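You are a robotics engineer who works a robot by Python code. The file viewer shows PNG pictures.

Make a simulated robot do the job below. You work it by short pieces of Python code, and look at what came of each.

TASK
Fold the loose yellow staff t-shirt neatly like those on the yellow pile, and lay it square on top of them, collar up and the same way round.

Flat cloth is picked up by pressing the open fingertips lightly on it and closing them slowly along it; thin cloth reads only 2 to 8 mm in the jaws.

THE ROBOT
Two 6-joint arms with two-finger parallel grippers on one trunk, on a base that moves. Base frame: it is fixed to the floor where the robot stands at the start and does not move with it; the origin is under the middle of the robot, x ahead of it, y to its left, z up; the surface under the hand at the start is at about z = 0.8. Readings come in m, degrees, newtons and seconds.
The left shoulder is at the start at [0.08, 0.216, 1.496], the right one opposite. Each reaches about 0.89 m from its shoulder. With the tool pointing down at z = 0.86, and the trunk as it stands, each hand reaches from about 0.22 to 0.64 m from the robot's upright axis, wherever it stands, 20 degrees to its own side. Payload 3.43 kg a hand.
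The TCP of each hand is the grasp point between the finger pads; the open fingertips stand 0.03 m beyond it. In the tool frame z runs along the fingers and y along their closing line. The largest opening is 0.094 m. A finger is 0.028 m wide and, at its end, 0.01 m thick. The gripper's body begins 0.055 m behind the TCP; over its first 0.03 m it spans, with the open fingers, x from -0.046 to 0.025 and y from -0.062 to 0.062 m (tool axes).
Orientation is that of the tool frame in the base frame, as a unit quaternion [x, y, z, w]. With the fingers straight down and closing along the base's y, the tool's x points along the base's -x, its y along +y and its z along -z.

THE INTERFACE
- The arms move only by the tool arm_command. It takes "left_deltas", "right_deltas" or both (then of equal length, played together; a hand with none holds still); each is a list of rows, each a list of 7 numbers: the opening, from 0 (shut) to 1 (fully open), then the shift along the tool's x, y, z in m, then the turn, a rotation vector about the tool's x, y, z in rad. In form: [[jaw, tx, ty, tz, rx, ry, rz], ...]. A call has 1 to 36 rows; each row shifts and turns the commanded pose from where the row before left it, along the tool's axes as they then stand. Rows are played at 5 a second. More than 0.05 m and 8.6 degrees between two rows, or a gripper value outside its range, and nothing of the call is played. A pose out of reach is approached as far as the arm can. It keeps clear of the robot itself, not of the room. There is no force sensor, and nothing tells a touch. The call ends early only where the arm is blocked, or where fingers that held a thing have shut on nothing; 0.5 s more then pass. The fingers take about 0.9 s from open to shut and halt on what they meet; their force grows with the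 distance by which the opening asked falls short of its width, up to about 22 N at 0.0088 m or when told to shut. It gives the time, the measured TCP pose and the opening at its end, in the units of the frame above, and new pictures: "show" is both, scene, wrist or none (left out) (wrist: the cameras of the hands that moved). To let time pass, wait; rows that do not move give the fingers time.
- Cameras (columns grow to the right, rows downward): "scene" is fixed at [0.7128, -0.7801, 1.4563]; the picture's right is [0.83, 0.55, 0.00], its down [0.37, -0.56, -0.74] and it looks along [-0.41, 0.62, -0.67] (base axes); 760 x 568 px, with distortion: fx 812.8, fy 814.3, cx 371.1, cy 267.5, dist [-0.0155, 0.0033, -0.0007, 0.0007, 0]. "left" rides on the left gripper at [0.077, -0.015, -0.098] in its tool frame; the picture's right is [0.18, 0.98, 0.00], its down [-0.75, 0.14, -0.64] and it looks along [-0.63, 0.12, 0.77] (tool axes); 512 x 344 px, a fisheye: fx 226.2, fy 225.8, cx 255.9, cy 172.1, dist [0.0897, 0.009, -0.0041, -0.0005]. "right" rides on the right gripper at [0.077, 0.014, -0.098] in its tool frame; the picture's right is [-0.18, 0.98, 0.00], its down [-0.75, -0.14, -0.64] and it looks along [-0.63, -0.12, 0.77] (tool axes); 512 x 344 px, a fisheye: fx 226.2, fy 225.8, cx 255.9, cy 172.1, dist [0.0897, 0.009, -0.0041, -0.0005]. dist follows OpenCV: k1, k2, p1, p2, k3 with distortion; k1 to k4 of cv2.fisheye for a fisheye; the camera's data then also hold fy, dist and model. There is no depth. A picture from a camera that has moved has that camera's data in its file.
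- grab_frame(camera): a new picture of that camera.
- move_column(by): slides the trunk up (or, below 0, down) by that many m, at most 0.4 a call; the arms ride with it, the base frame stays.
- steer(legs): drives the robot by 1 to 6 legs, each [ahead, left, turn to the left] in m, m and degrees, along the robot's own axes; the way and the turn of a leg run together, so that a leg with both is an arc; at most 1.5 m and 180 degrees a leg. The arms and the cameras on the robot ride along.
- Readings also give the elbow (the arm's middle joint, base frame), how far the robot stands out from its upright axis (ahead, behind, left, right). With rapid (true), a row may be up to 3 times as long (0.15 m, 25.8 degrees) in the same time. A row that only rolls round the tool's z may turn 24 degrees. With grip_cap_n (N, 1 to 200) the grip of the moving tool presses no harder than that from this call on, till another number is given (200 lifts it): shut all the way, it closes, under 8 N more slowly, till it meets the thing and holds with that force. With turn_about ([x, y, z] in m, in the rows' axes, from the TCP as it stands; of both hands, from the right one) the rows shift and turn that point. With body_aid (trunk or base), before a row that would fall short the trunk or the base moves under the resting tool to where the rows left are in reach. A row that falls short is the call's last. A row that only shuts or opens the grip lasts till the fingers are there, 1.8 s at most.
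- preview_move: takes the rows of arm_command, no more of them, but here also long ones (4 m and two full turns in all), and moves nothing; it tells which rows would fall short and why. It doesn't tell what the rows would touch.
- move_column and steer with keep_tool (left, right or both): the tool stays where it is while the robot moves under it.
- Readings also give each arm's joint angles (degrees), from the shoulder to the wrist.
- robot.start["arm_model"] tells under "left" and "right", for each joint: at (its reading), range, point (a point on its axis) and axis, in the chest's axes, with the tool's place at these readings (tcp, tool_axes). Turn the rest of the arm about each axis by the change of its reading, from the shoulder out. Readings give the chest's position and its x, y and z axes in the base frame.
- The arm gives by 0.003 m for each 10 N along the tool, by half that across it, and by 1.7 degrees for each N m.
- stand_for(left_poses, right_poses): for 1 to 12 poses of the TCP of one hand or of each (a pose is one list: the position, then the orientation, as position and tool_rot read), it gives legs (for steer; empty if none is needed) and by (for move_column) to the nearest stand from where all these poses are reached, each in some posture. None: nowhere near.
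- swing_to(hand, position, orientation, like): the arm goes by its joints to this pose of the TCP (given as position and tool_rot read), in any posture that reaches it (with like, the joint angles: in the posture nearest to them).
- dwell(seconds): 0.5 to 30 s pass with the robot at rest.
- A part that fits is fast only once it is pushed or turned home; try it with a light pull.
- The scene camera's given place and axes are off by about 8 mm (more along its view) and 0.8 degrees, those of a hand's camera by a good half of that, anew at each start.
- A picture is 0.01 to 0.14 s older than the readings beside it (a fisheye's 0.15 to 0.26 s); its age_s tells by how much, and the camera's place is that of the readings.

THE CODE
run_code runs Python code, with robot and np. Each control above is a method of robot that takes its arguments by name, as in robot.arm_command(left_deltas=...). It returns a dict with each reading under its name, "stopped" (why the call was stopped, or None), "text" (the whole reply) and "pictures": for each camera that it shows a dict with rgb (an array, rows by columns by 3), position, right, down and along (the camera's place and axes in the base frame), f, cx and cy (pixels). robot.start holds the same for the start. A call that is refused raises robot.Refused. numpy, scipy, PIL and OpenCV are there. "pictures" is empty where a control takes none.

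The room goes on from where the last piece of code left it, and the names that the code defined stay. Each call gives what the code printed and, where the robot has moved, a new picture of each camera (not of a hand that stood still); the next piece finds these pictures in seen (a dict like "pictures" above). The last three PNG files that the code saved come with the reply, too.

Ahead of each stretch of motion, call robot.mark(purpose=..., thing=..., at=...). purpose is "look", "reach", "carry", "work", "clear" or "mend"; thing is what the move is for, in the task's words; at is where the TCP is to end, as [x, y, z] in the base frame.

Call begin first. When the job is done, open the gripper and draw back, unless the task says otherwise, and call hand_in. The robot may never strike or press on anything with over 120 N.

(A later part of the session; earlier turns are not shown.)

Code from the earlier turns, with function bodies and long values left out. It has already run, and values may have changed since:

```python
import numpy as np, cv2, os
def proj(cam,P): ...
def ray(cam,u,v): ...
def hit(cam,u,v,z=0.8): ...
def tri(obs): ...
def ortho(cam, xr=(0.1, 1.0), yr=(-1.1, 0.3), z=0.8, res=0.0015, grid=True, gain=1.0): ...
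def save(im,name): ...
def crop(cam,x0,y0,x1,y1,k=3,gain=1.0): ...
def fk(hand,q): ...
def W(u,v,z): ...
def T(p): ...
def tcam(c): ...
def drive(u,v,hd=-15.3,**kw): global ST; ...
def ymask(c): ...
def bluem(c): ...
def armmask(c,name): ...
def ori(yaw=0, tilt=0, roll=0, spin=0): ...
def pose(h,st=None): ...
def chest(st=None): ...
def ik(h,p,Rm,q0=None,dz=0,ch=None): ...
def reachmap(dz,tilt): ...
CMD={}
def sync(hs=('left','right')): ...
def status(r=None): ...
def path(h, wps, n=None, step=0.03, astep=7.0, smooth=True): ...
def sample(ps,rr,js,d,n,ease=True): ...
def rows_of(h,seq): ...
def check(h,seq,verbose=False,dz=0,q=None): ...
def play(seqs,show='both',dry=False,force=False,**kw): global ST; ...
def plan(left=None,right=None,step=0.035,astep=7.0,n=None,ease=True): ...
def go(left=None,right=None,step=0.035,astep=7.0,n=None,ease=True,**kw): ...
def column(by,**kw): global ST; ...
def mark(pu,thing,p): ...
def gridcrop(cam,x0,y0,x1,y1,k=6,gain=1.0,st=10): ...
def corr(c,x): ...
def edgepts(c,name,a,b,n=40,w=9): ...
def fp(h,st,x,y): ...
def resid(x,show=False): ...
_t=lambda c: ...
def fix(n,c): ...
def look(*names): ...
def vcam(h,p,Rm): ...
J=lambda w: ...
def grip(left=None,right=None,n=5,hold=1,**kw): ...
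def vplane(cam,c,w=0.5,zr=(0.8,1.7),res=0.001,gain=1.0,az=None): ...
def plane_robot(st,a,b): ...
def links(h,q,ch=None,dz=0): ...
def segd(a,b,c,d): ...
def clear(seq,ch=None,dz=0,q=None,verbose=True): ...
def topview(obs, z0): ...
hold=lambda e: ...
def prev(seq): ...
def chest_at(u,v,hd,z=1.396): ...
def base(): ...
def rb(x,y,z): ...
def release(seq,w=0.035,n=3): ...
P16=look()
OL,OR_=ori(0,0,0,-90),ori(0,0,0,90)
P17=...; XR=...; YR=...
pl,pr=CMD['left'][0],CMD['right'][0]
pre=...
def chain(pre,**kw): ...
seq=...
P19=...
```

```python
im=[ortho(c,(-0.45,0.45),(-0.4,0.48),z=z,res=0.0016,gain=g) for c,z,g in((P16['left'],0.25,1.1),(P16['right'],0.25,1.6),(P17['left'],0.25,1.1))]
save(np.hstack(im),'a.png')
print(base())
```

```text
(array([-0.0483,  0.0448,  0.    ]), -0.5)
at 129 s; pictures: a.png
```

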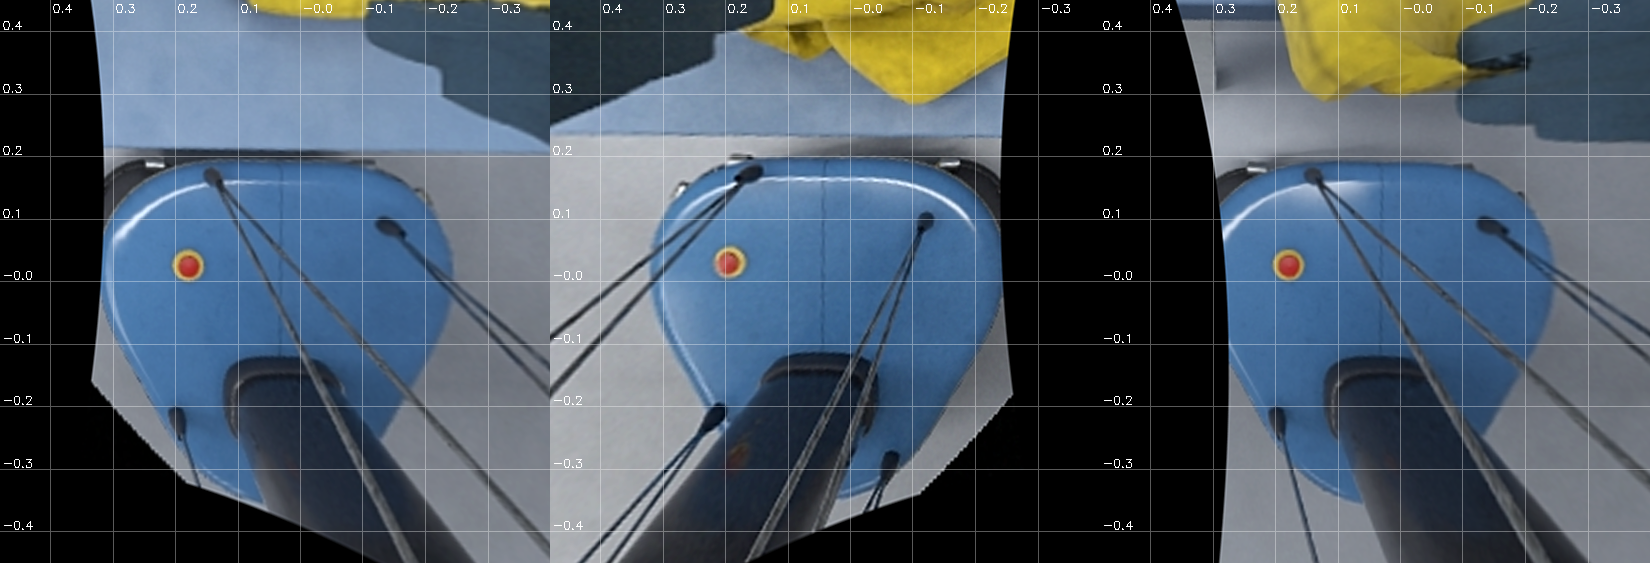

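```python
mark('reach','far sleeve and hem corner of the t-shirt',(0.66,0.14,0.94))
r=drive(0.095,-0.09,hd=-15.3);sync();status()
P20=look()
if not r['stopped']:
    column(-0.06)
    P21=look()
    save(np.hstack([ortho(P20['right'],(0.55,0.85),(-0.42,-0.05),z=0.81,res=0.0006,gain=1.7),ortho(P21['right'],(0.55,0.85),(-0.42,-0.05),z=0.81,res=0.0006,gain=1.7)]),'a.png')
    save(np.hstack([ortho(P19['left'],(0.5,0.8),(-0.03,0.34),z=0.81,res=0.0006,gain=1.1),ortho(P20['left'],(0.5,0.8),(-0.03,0.34),z=0.81,res=0.0006,gain=1.1)]),'b.png')
    save(crop(P21['scene'],580,200,760,480,4,1.1),'c.png')
```

```text
[ 0.1439 -0.1342] 0.5 None [0.0683, -0.117, -15.1]
left [0.6534 0.1399 1.0001] err [0. 0. 0.] z-axis [ 0.24  0.   -0.97] open 0.0559 [2.4, 16.9, 0.0, 105.6, 0.7, -108.6, -91.8]
right [ 0.7097 -0.2996  1.0082] err [0. 0. 0.] z-axis [ 0.24  0.   -0.97] open 0.0555 [-1.1, 25.3, 0.0, 94.1, -0.3, -105.6, -89.3]
t 131.3 chest [ 0.097 -0.095  1.396]
left [0.6529 0.1406 0.9409] err [0. 0. 0.] z-axis [ 0.24  0.   -0.97] open 0.0559 [2.4, 17.0, 0.0, 105.7, 0.7, -108.7, -91.8]
right [ 0.7096 -0.2987  0.9498] err [0. 0. 0.] z-axis [ 0.24  0.   -0.97] open 0.0555 [-1.1, 25.5, 0.0, 94.1, -0.3, -105.7, -89.3]
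t 132.6 chest [ 0.096 -0.094  1.336]
at 133 s; pictures: scene, right, left, a.png, b.png, c.png
```

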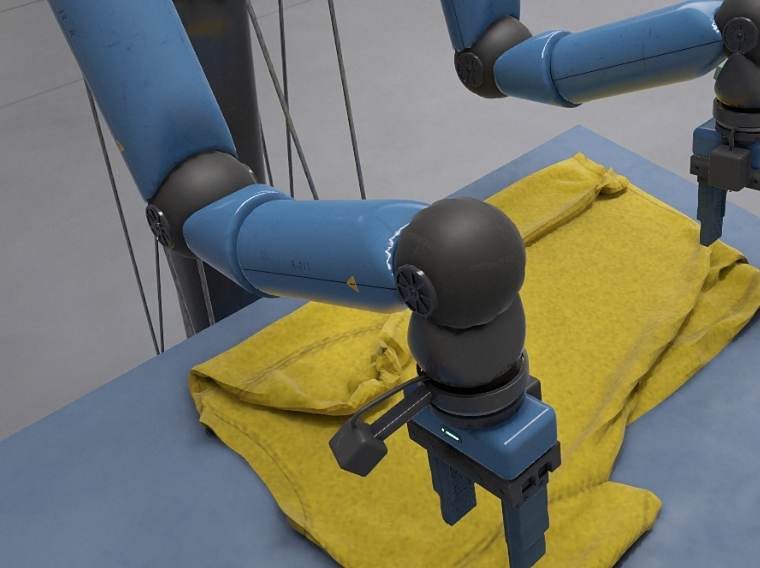

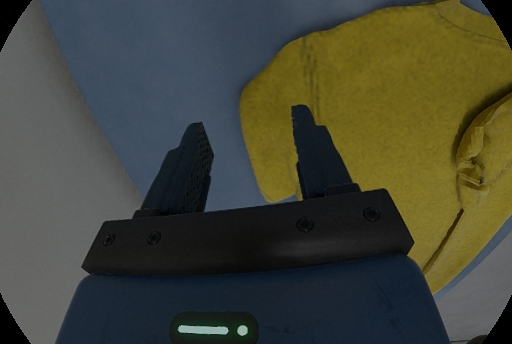

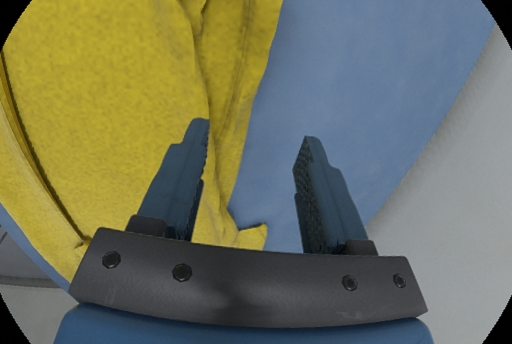

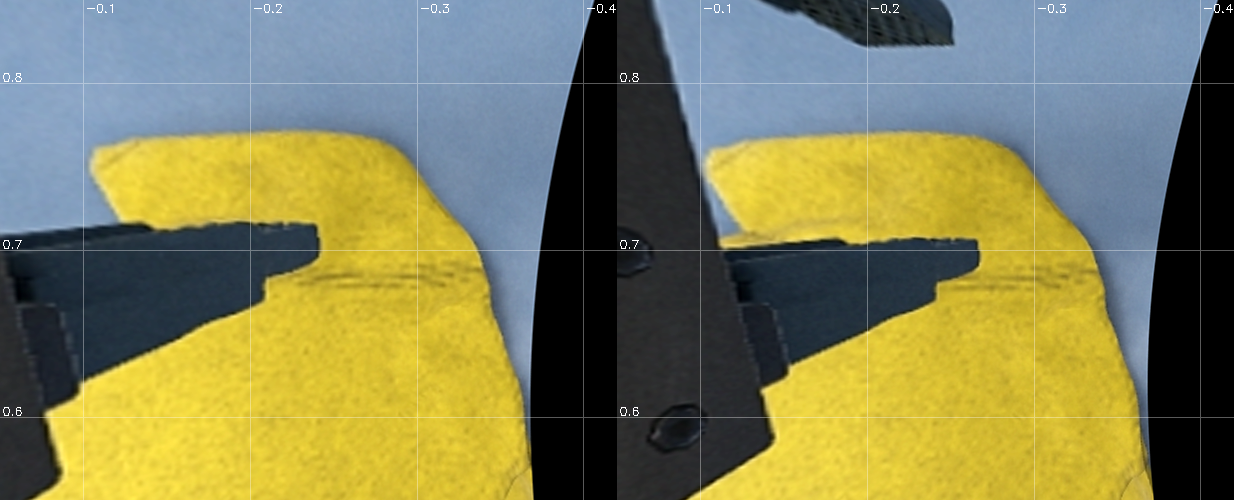

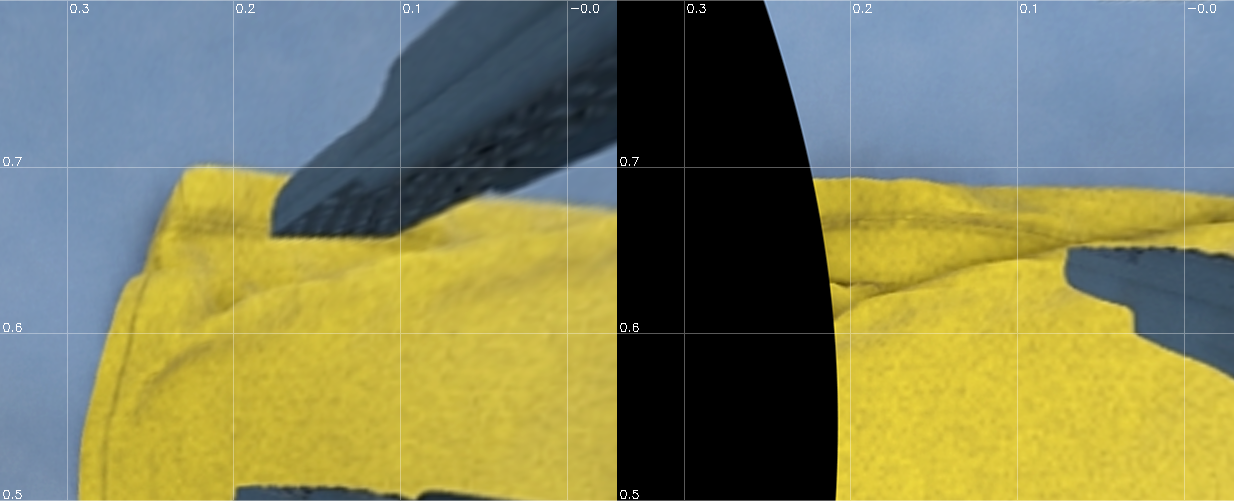

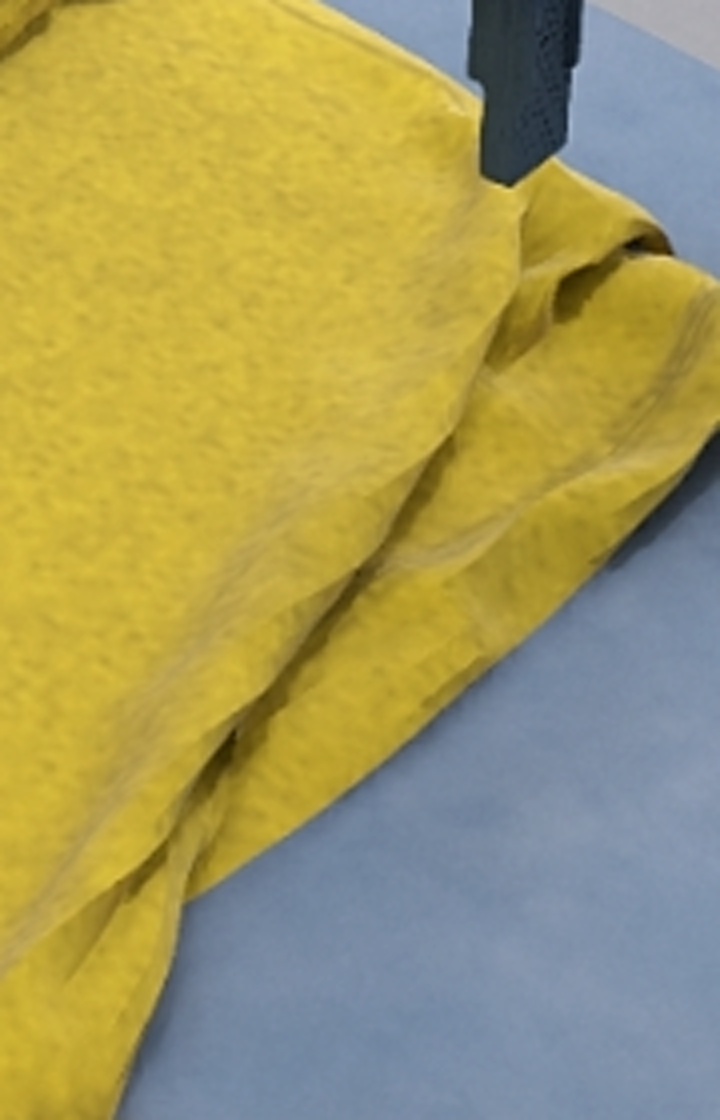

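```python
seq=plan(left=[((0.673,0.18,0.885),ori(0,3,0,-90),J(0.056)),((0.674,0.185,0.8315),OL,J(0.056))],
         right=[((0.752,-0.243,0.885),ori(0,3,0,90),J(0.05)),((0.757,-0.236,0.8325),OR_,J(0.05))],step=0.025,astep=5)
clear(seq)
if prev(seq):
    mark('reach','far sleeve and hem corner of the t-shirt',(0.674,0.185,0.8315))
    r=play(seq)
```

```text
arm gap (np.float64(0.318), 4, 0, 0) lowest 0.908 to column 0.32 ik err 0.0 {'left': array([  7.,  24.,   0.,  75.,  -0., -99., -97.]), 'right': array([ -7.,  42.,   0.,  45.,   0., -87., -83.])}
every row is in reach
left rows 7 bad 0 max joint step 5.2 end [  7.  24.   0.  75.  -0. -99. -97.]
right rows 7 bad 0 max joint step 8.3 end [ -7.  42.   0.  45.   0. -87. -83.]
left [0.673  0.1852 0.8326] err [-1.   0.2  1.1] z-axis [ 0. -0. -1.] open 0.0555 [7.2, 24.4, 0.0, 75.1, 0.2, -99.5, -97.4]
right [ 0.7563 -0.2359  0.834 ] err [-0.7  0.1  1.5] z-axis [-0. -0. -1.] open 0.0505 [-7.1, 42.2, 0.0, 44.8, -0.1, -87.2, -82.7]
t 134.4 chest [ 0.095 -0.095  1.336]
at 134 s; pictures: scene, right, left
```

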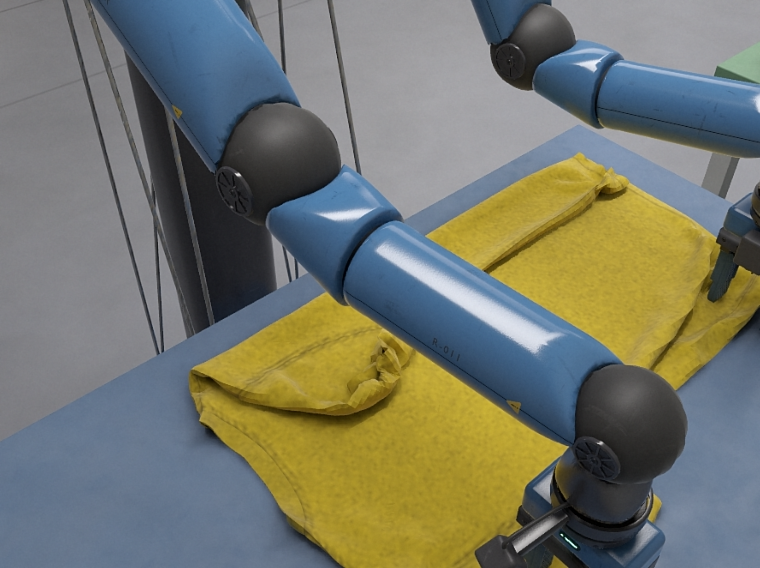

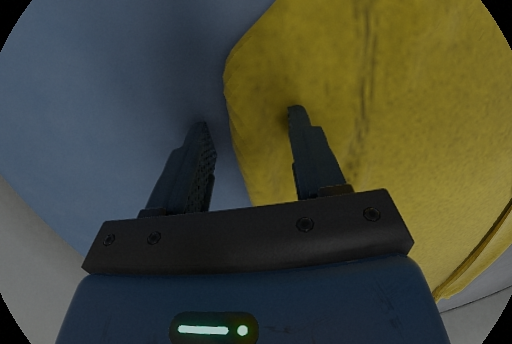

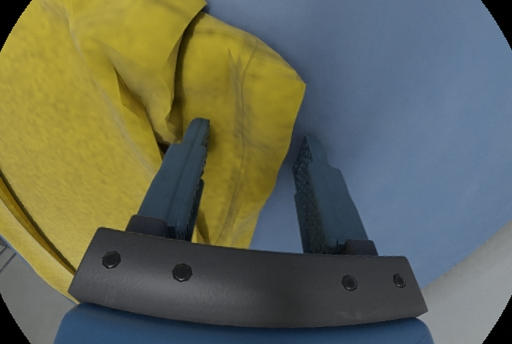

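```python
mark('work','far side of the t-shirt',(0.705,0.195,0.875))
r=grip(left=0,right=0,n=7,hold=2,show=None)
if min(r['left_opening'],r['right_opening'])>0.002:
    seq=plan(left=[((0.684,0.188,0.858),OL,0),((0.703,0.196,0.878),OL,0)],
             right=[((0.757,-0.237,0.858),OR_,0),((0.752,-0.238,0.885),OR_,0)],step=0.014)
    r=play(seq)
    P22=look()
```

```text
left rows 9 bad 0 max joint step 0.6 end [  7.  25.   0.  75.  -0. -99. -97.]
right rows 9 bad 0 max joint step 0.6 end [ -7.  42.   0.  44.   0. -87. -83.]
left [0.6729 0.185  0.8326] err [-1.1  0.   1.1] z-axis [ 0.  0. -1.] open 0.0053 [7.1, 24.3, 0.0, 75.4, 0.0, -99.5, -97.4]
right [ 0.7566 -0.2358  0.8341] err [-0.4  0.2  1.6] z-axis [ 0.  0. -1.] open 0.0042 [-7.0, 41.9, 0.0, 45.3, 0.1, -87.2, -82.9]
t 137.6 chest [ 0.095 -0.094  1.336]
left rows 6 bad 0 max joint step 1.7 end [   8.   31.    0.   73.   -0. -104.  -98.]
right rows 6 bad 0 max joint step 3.1 end [ -7.  40.   0.  58.   0. -98. -83.]
left [0.7033 0.196  0.8774] err [ 0.3  0.  -0.6] z-axis [ 0.  0. -1.] open 0.0053 [7.8, 30.4, 0.0, 73.5, 0.0, -103.8, -98.1]
right [ 0.7514 -0.2381  0.8839] err [-0.6 -0.1 -1.1] z-axis [ 0.  0. -1.] open 0.0042 [-6.9, 39.5, 0.0, 58.9, 0.0, -98.3, -82.9]
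t 139.5 chest [ 0.096 -0.094  1.336]
at 140 s; pictures: scene, right, left
```

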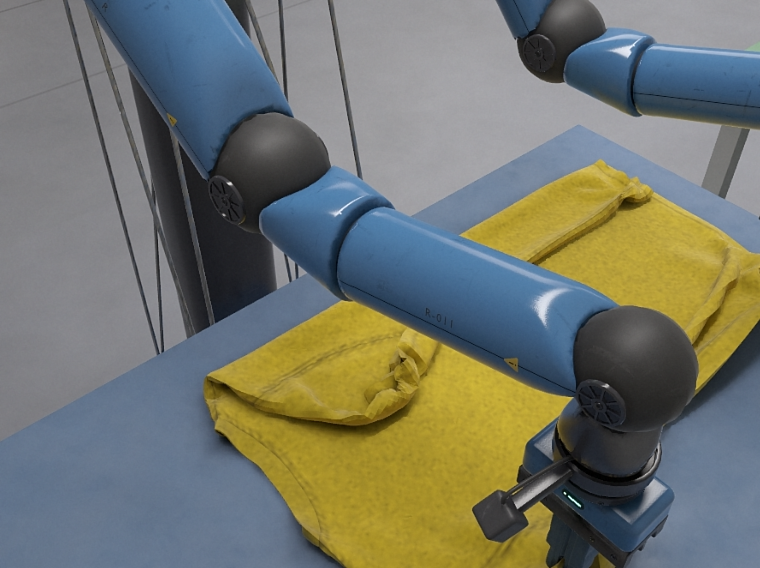

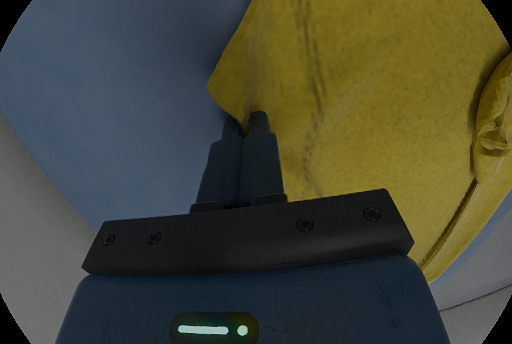

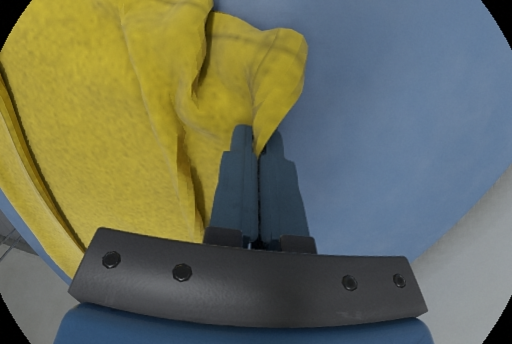

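```python
save(ortho(P22['scene'],XR,YR,z=0.81,res=0.0008),'a.png')
save(np.hstack([ortho(P22['left'],(0.4,0.8),(-0.05,0.34),z=0.812,res=0.0006,gain=1.1),ortho(P22['right'],(0.4,0.8),(-0.4,-0.02),z=0.812,res=0.0006,gain=1.7)]),'b.png')
```

```text
at 140 s; pictures: a.png, b.png
```

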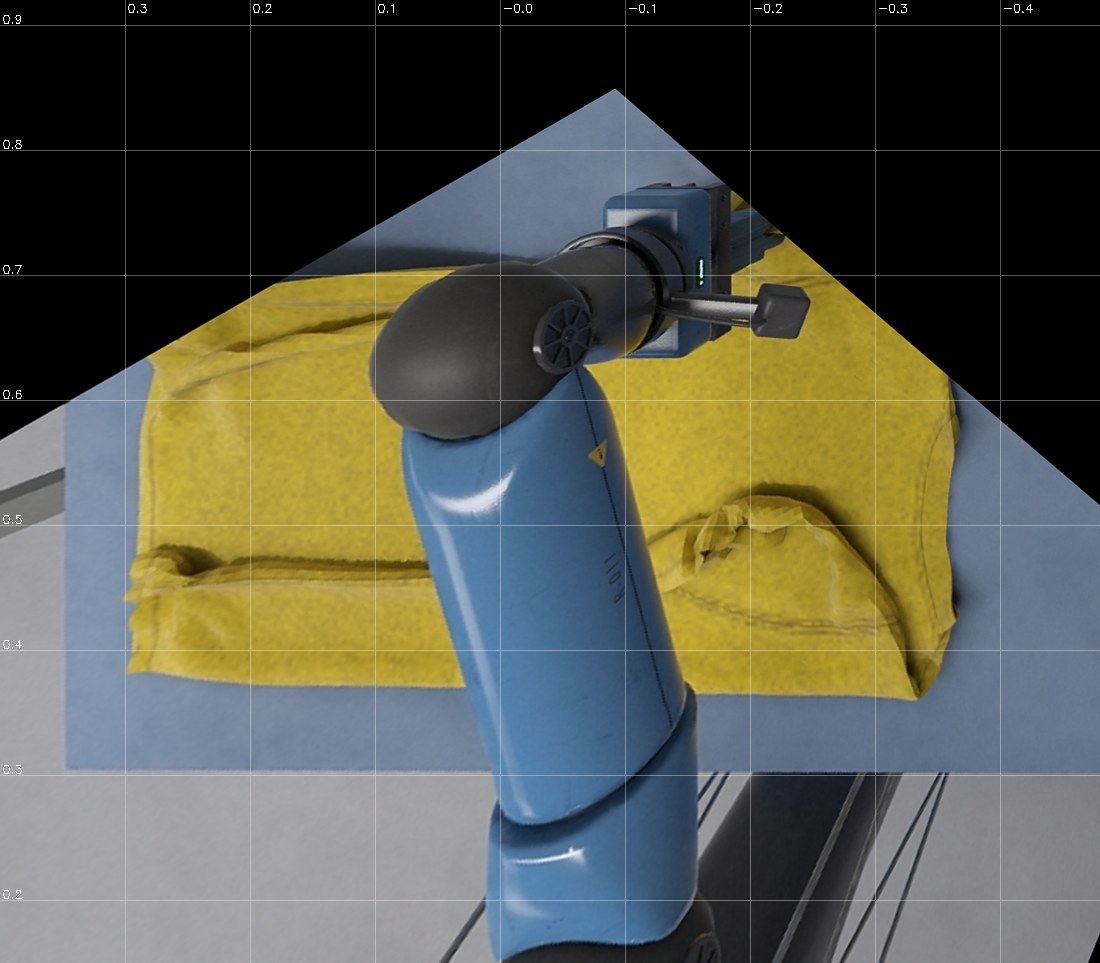

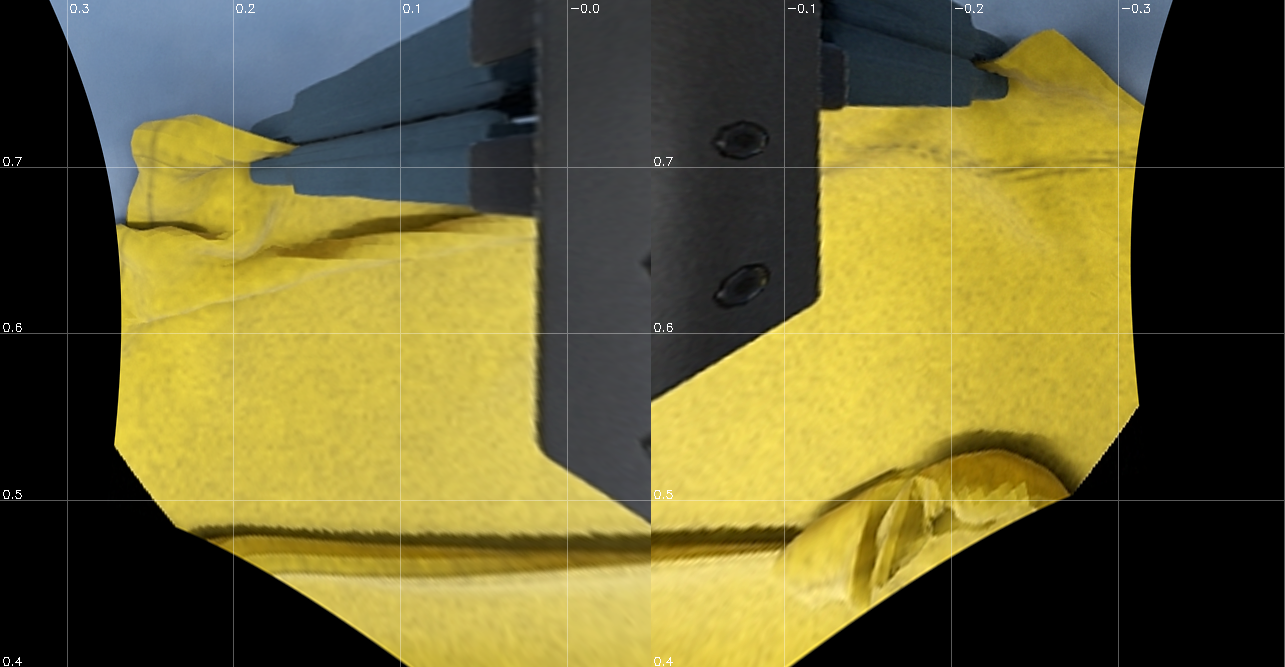

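```python
oL=lambda t:ori(0,t,0,-90);oR=lambda t:ori(0,t,0,90)
seq=plan(left=[((0.672,0.198,0.892),oL(3),0),((0.632,0.199,0.896),oL(6),0),((0.596,0.199,0.878),oL(5),0),((0.578,0.198,0.851),oL(2),0)],
         right=[((0.698,-0.238,0.914),oR(5),0),((0.63,-0.238,0.924),oR(10),0),((0.566,-0.237,0.90),oR(8),0),((0.527,-0.236,0.86),oR(2),0)],step=0.02)
clear(seq)
if prev(seq):
    mark('work','far side of the t-shirt',(0.578,0.198,0.851))
    r=play(seq)
    P23=look()
    save(ortho(P23['scene'],XR,YR,z=0.81,res=0.0008),'a.png')
```

```text
arm gap (np.float64(0.317), 13, 1, 2) lowest 0.923 to column 0.24 ik err 0.0 {'left': array([  11.,    9.,    0.,  101.,    0., -108., -101.]), 'right': array([ -12.,    1.,    0.,  112.,   -0., -111.,  -78.])}
every row is in reach
left rows 14 bad 0 max joint step 4.3 end [  11.    9.    0.  101.    0. -108. -101.]
right rows 14 bad 0 max joint step 8.8 end [ -12.    1.    0.  112.   -0. -111.  -78.]
left [0.5773 0.1983 0.85  ] err [-0.7  0.3 -1. ] z-axis [ 0.04 -0.   -1.  ] open 0.0053 [10.9, 8.4, 0.0, 101.3, 0.6, -107.4, -100.8]
right [ 0.5271 -0.2365  0.8594] err [ 0.1 -0.5 -0.6] z-axis [ 0.03 -0.   -1.  ] open 0.0042 [-11.9, 1.1, 0.0, 111.9, -0.5, -111.1, -78.1]
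t 146.1 chest [ 0.096 -0.094  1.336]
at 147 s; pictures: scene, right, left, a.png
```

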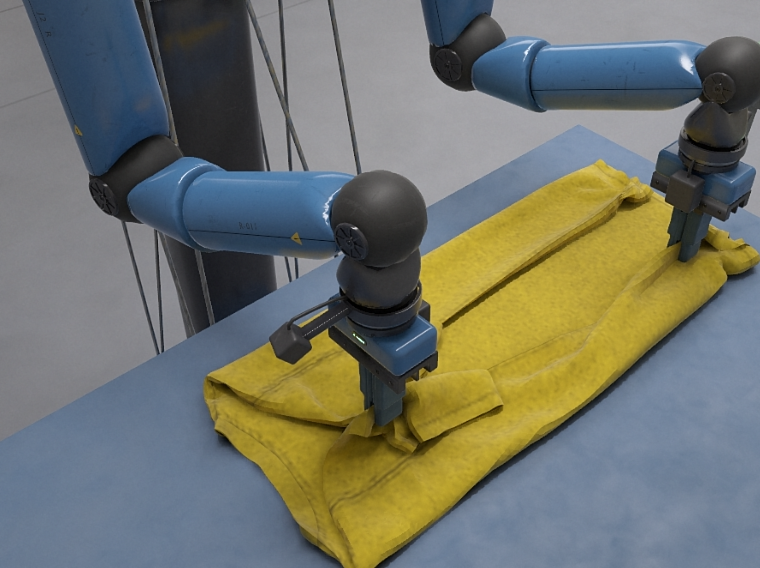

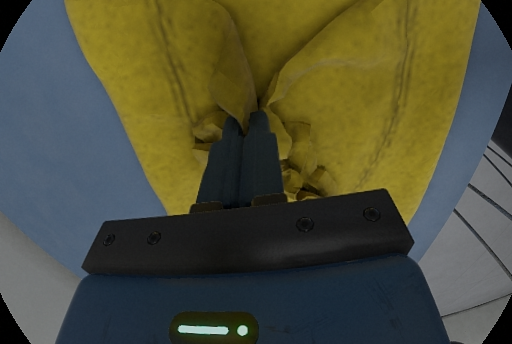

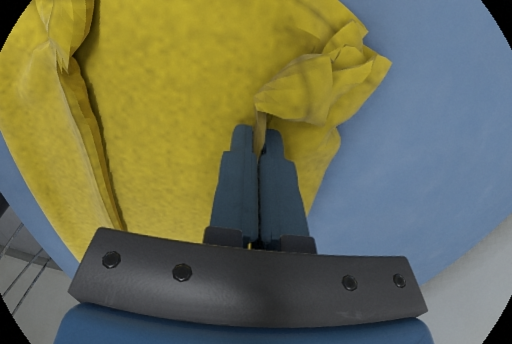

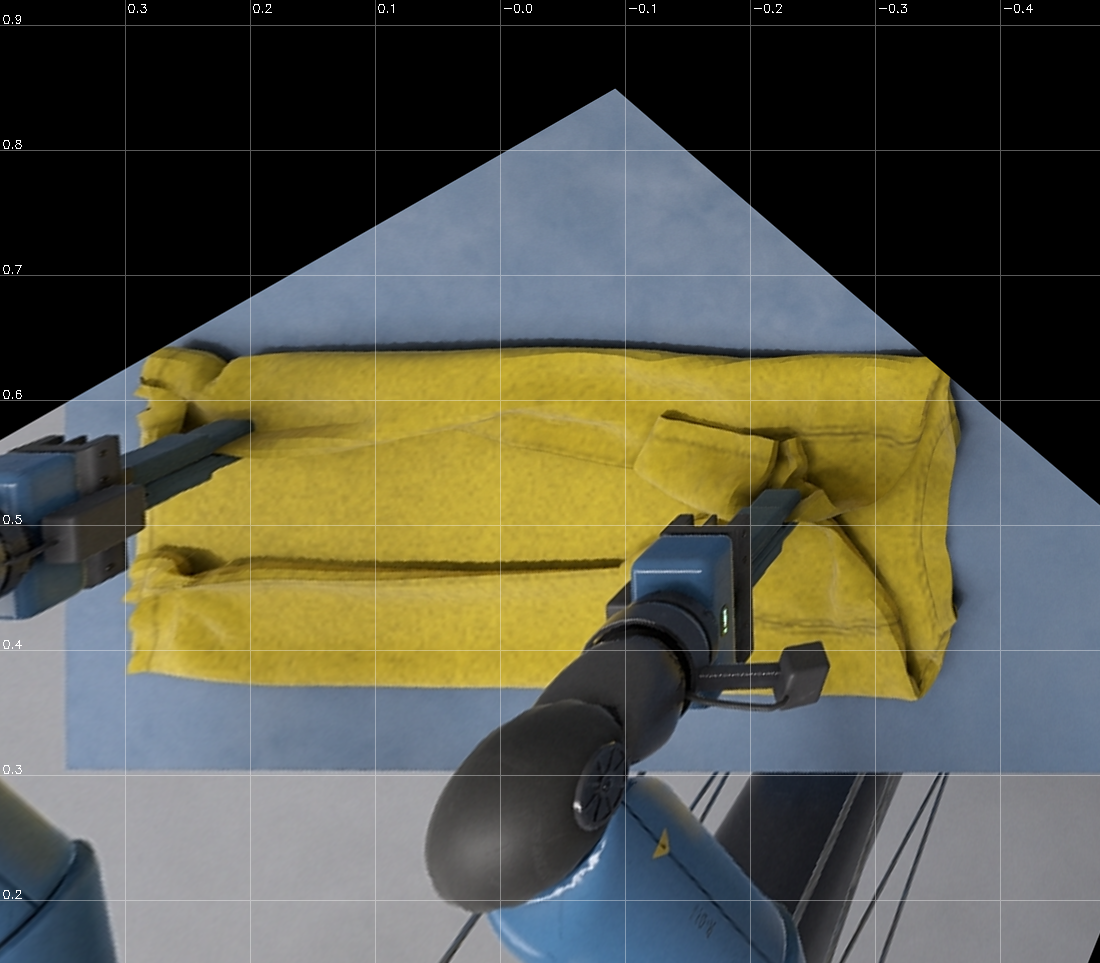

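```python
save(np.hstack([ortho(P23['left'],(0.45,0.72),(0.1,0.33),z=0.815,res=0.0004,gain=1.1),ortho(P23['scene'],(0.45,0.72),(0.1,0.33),z=0.815,res=0.0004,gain=1.1)]),'a.png')
save(np.hstack([crop(P23['left'],230,0,410,180,4,1.1),crop(P23['scene'],640,180,760,300,6,1.1)]),'b.png')
```

```text
at 147 s; pictures: a.png, b.png
```

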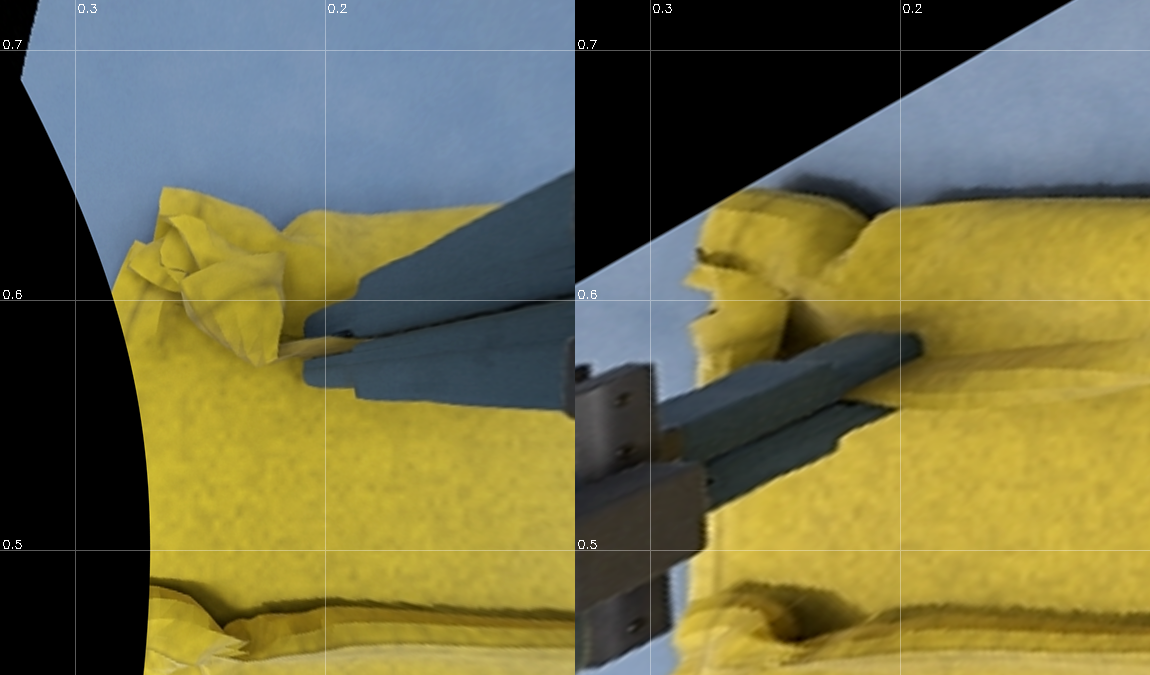

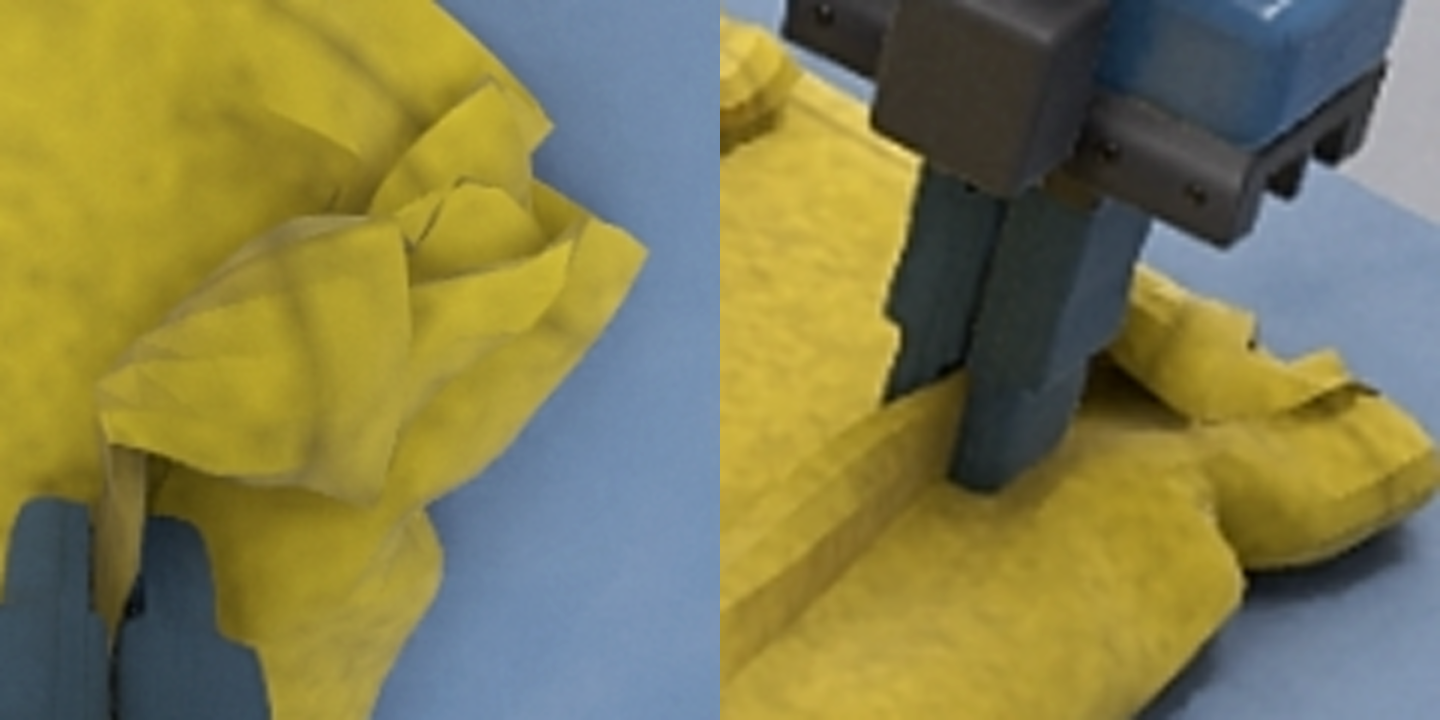

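```python
pl,pr=CMD['left'][0],CMD['right'][0]
pre={'left':[(pl+[-0.004,0,-0.002],oL(2),0),(pl+[-0.010,0,-0.003],oL(2),J(0.016)),(pl+[-0.017,0,-0.003],oL(2),J(0.028)),(pl+[-0.028,0,-0.002],oL(2),J(0.03)),(pl+[-0.038,0,0.004],oL(3),J(0.03))],
     'right':[(pr+[-0.001,0,-0.001],oR(2),0),(pr+[-0.004,0,-0.001],oR(2),J(0.016)),(pr+[-0.008,0,0.0],oR(3),J(0.026)),(pr+[-0.011,0,0.004],oR(4),J(0.028)),(pr+[-0.013,0,0.012],oR(6),J(0.028))]}
seq=chain(pre,left=[((0.54,0.205,0.885),oL(9),J(0.032)),((0.55,0.24,0.915),oL(13),J(0.04))],
          right=[((0.515,-0.237,0.905),oR(13),J(0.032)),((0.53,-0.27,0.95),oR(20),J(0.05))],step=0.028)
clear(seq)
if prev(seq):
    mark('clear','far side of the t-shirt',(0.55,0.24,0.915))
    r=play(seq)
    P24=look()
    save(ortho(P24['scene'],XR,YR,z=0.81,res=0.0008),'a.png')
    save(np.hstack([ortho(P24['left'],(0.35,0.72),(0.05,0.33),z=0.815,res=0.0005,gain=1.1),ortho(P24['right'],(0.35,0.72),(-0.4,-0.05),z=0.815,res=0.0005,gain=1.7)]),'b.png')
```

```text
arm gap (np.float64(0.317), 2, 1, 2) lowest 0.924 to column 0.231 ik err 0.0 {'left': array([  20.,    4.,    0.,  118.,    5., -110., -108.]), 'right': array([  -8.,   -3.,    0.,  132.,   -3., -109.,  -83.])}
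every row is in reach
left rows 10 bad 0 max joint step 4.3 end [  20.    4.    0.  118.    5. -110. -108.]
right rows 10 bad 0 max joint step 4.7 end [  -8.   -3.    0.  132.   -3. -109.  -83.]
left [0.5501 0.2388 0.9133] err [ 0.1 -1.2 -1.7] z-axis [ 0.22 -0.   -0.97] open 0.0388 [19.5, 3.7, 0.0, 118.3, 4.8, -109.6, -107.5]
right [ 0.5302 -0.2704  0.9489] err [ 0.2 -0.4 -1.1] z-axis [ 0.34 -0.   -0.94] open 0.0494 [-7.8, -3.3, 0.0, 132.1, -3.0, -109.1, -83.5]
t 150.2 chest [ 0.096 -0.094  1.336]
at 150 s; pictures: scene, right, left, a.png, b.png
```

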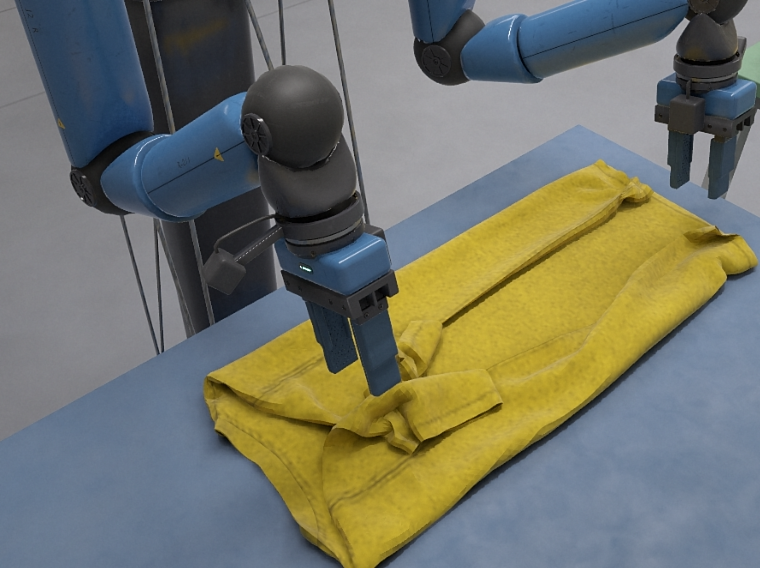

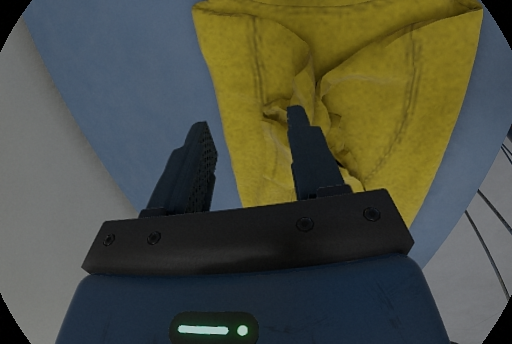

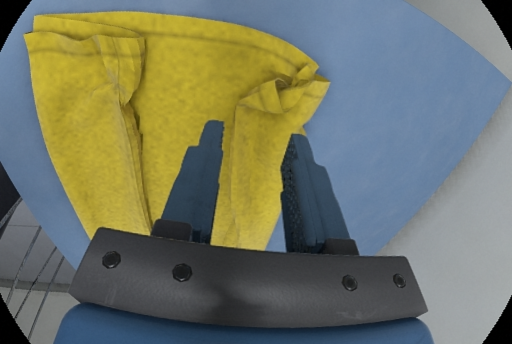

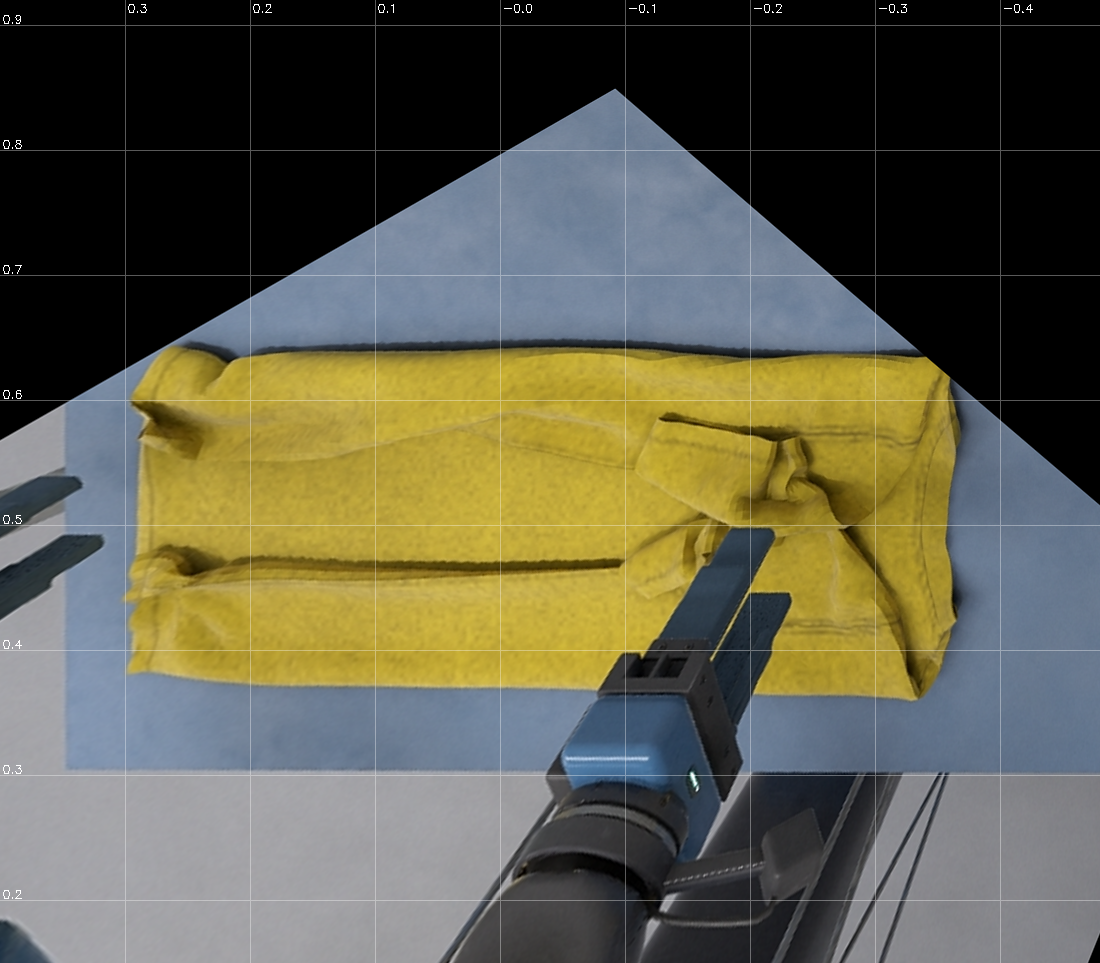

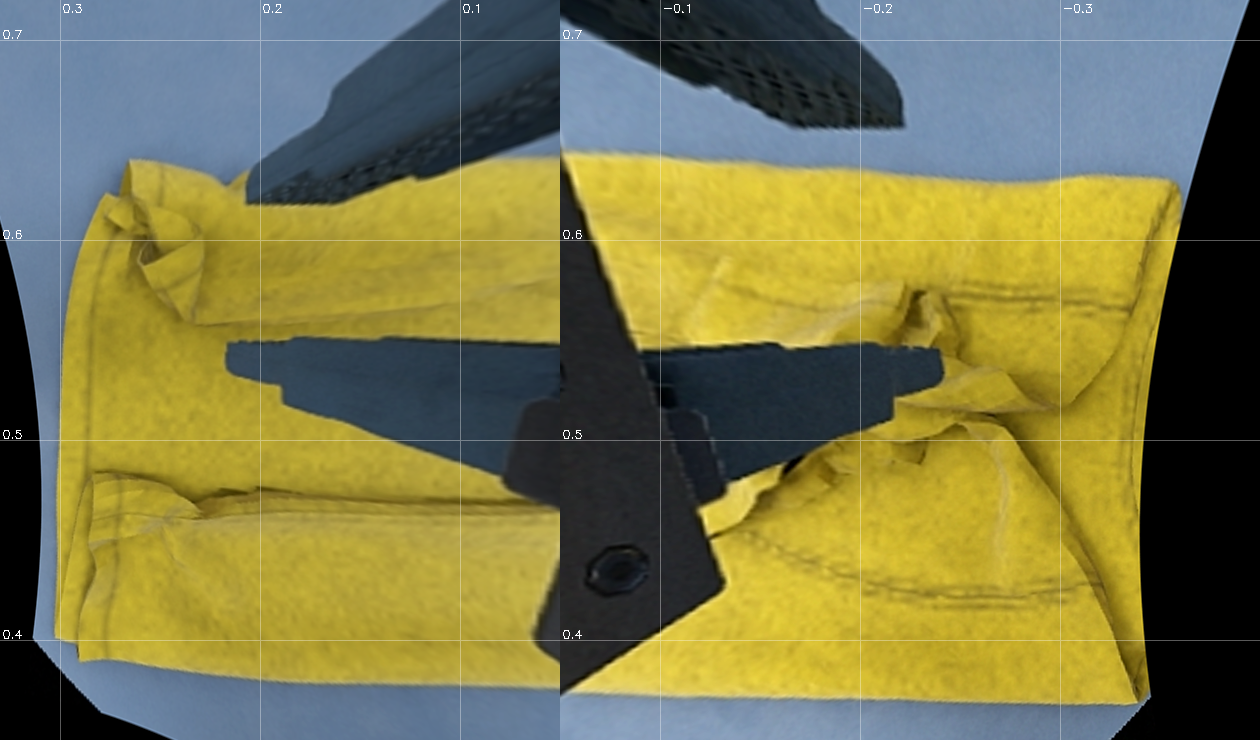

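```python
def gray(im): return im[...,:2].astype(np.float32).mean(-1)
def sweep(ca,cb,xr,yr,zs,res=0.0015,win=11):
    best=None
    sc=[]
    for z in zs:
        A=ortho(ca,xr,yr,z,res,False);B=ortho(cb,xr,yr,z,res,False)
        ok=lambda I:(I[...,0].astype(float)>I[...,2]*1.3+5)
        m=(ok(A)&ok(B)).astype(np.float32)
        a=cv2.GaussianBlur(np.log(gray(A)+5),(0,0),0.8);b=cv2.GaussianBlur(np.log(gray(B)+5),(0,0),0.8)
        a-=cv2.GaussianBlur(a,(0,0),3);b-=cv2.GaussianBlur(b,(0,0),3)
        f=lambda x:cv2.GaussianBlur(x,(0,0),win/2.5)
        sc.append(f(a*b*m)/np.sqrt(f(a*a*m)*f(b*b*m)+1e-12)*(f(m)>0.6))
    sc=np.array(sc);return np.array(zs)[sc.argmax(0)],sc.max(0)
def hshow(H,C,z0=0.8,z1=0.85,th=0.35,k=3):
    im=cv2.applyColorMap(np.clip((H-z0)/(z1-z0)*255,0,255).astype(np.uint8),cv2.COLORMAP_JET)[...,::-1].copy();im[C<th]=0
    return cv2.resize(im,None,fx=k,fy=k,interpolation=0)
zs=np.arange(0.798,0.85,0.0015)
H,C=sweep(P24['scene'],P24['right'],(0.34,0.68),(-0.4,0.0),zs)
H2,C2=sweep(P24['scene'],P24['left'],(0.34,0.68),(0.0,0.33),zs)
save(np.hstack([hshow(H2,C2),hshow(H,C)]),'a.png')
print(np.percentile(H[C>0.45],[10,50,90]),np.percentile(H2[C2>0.45],[10,50,90]))
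save(np.hstack([gridcrop(P24['right'],230,20,400,220,4,2,20),gridcrop(P24['scene'],310,290,510,490,4,1.1,20)]),'b.png')
save(np.hstack([gridcrop(P24['left'],215,45,345,145,6,1.1,10),gridcrop(P24['scene'],660,200,760,300,6,1.1,10)]),'c.png')
```

```text
[0.8085 0.8145 0.822 ] [0.804  0.813  0.8385]
at 150 s; pictures: a.png, b.png, c.png
```

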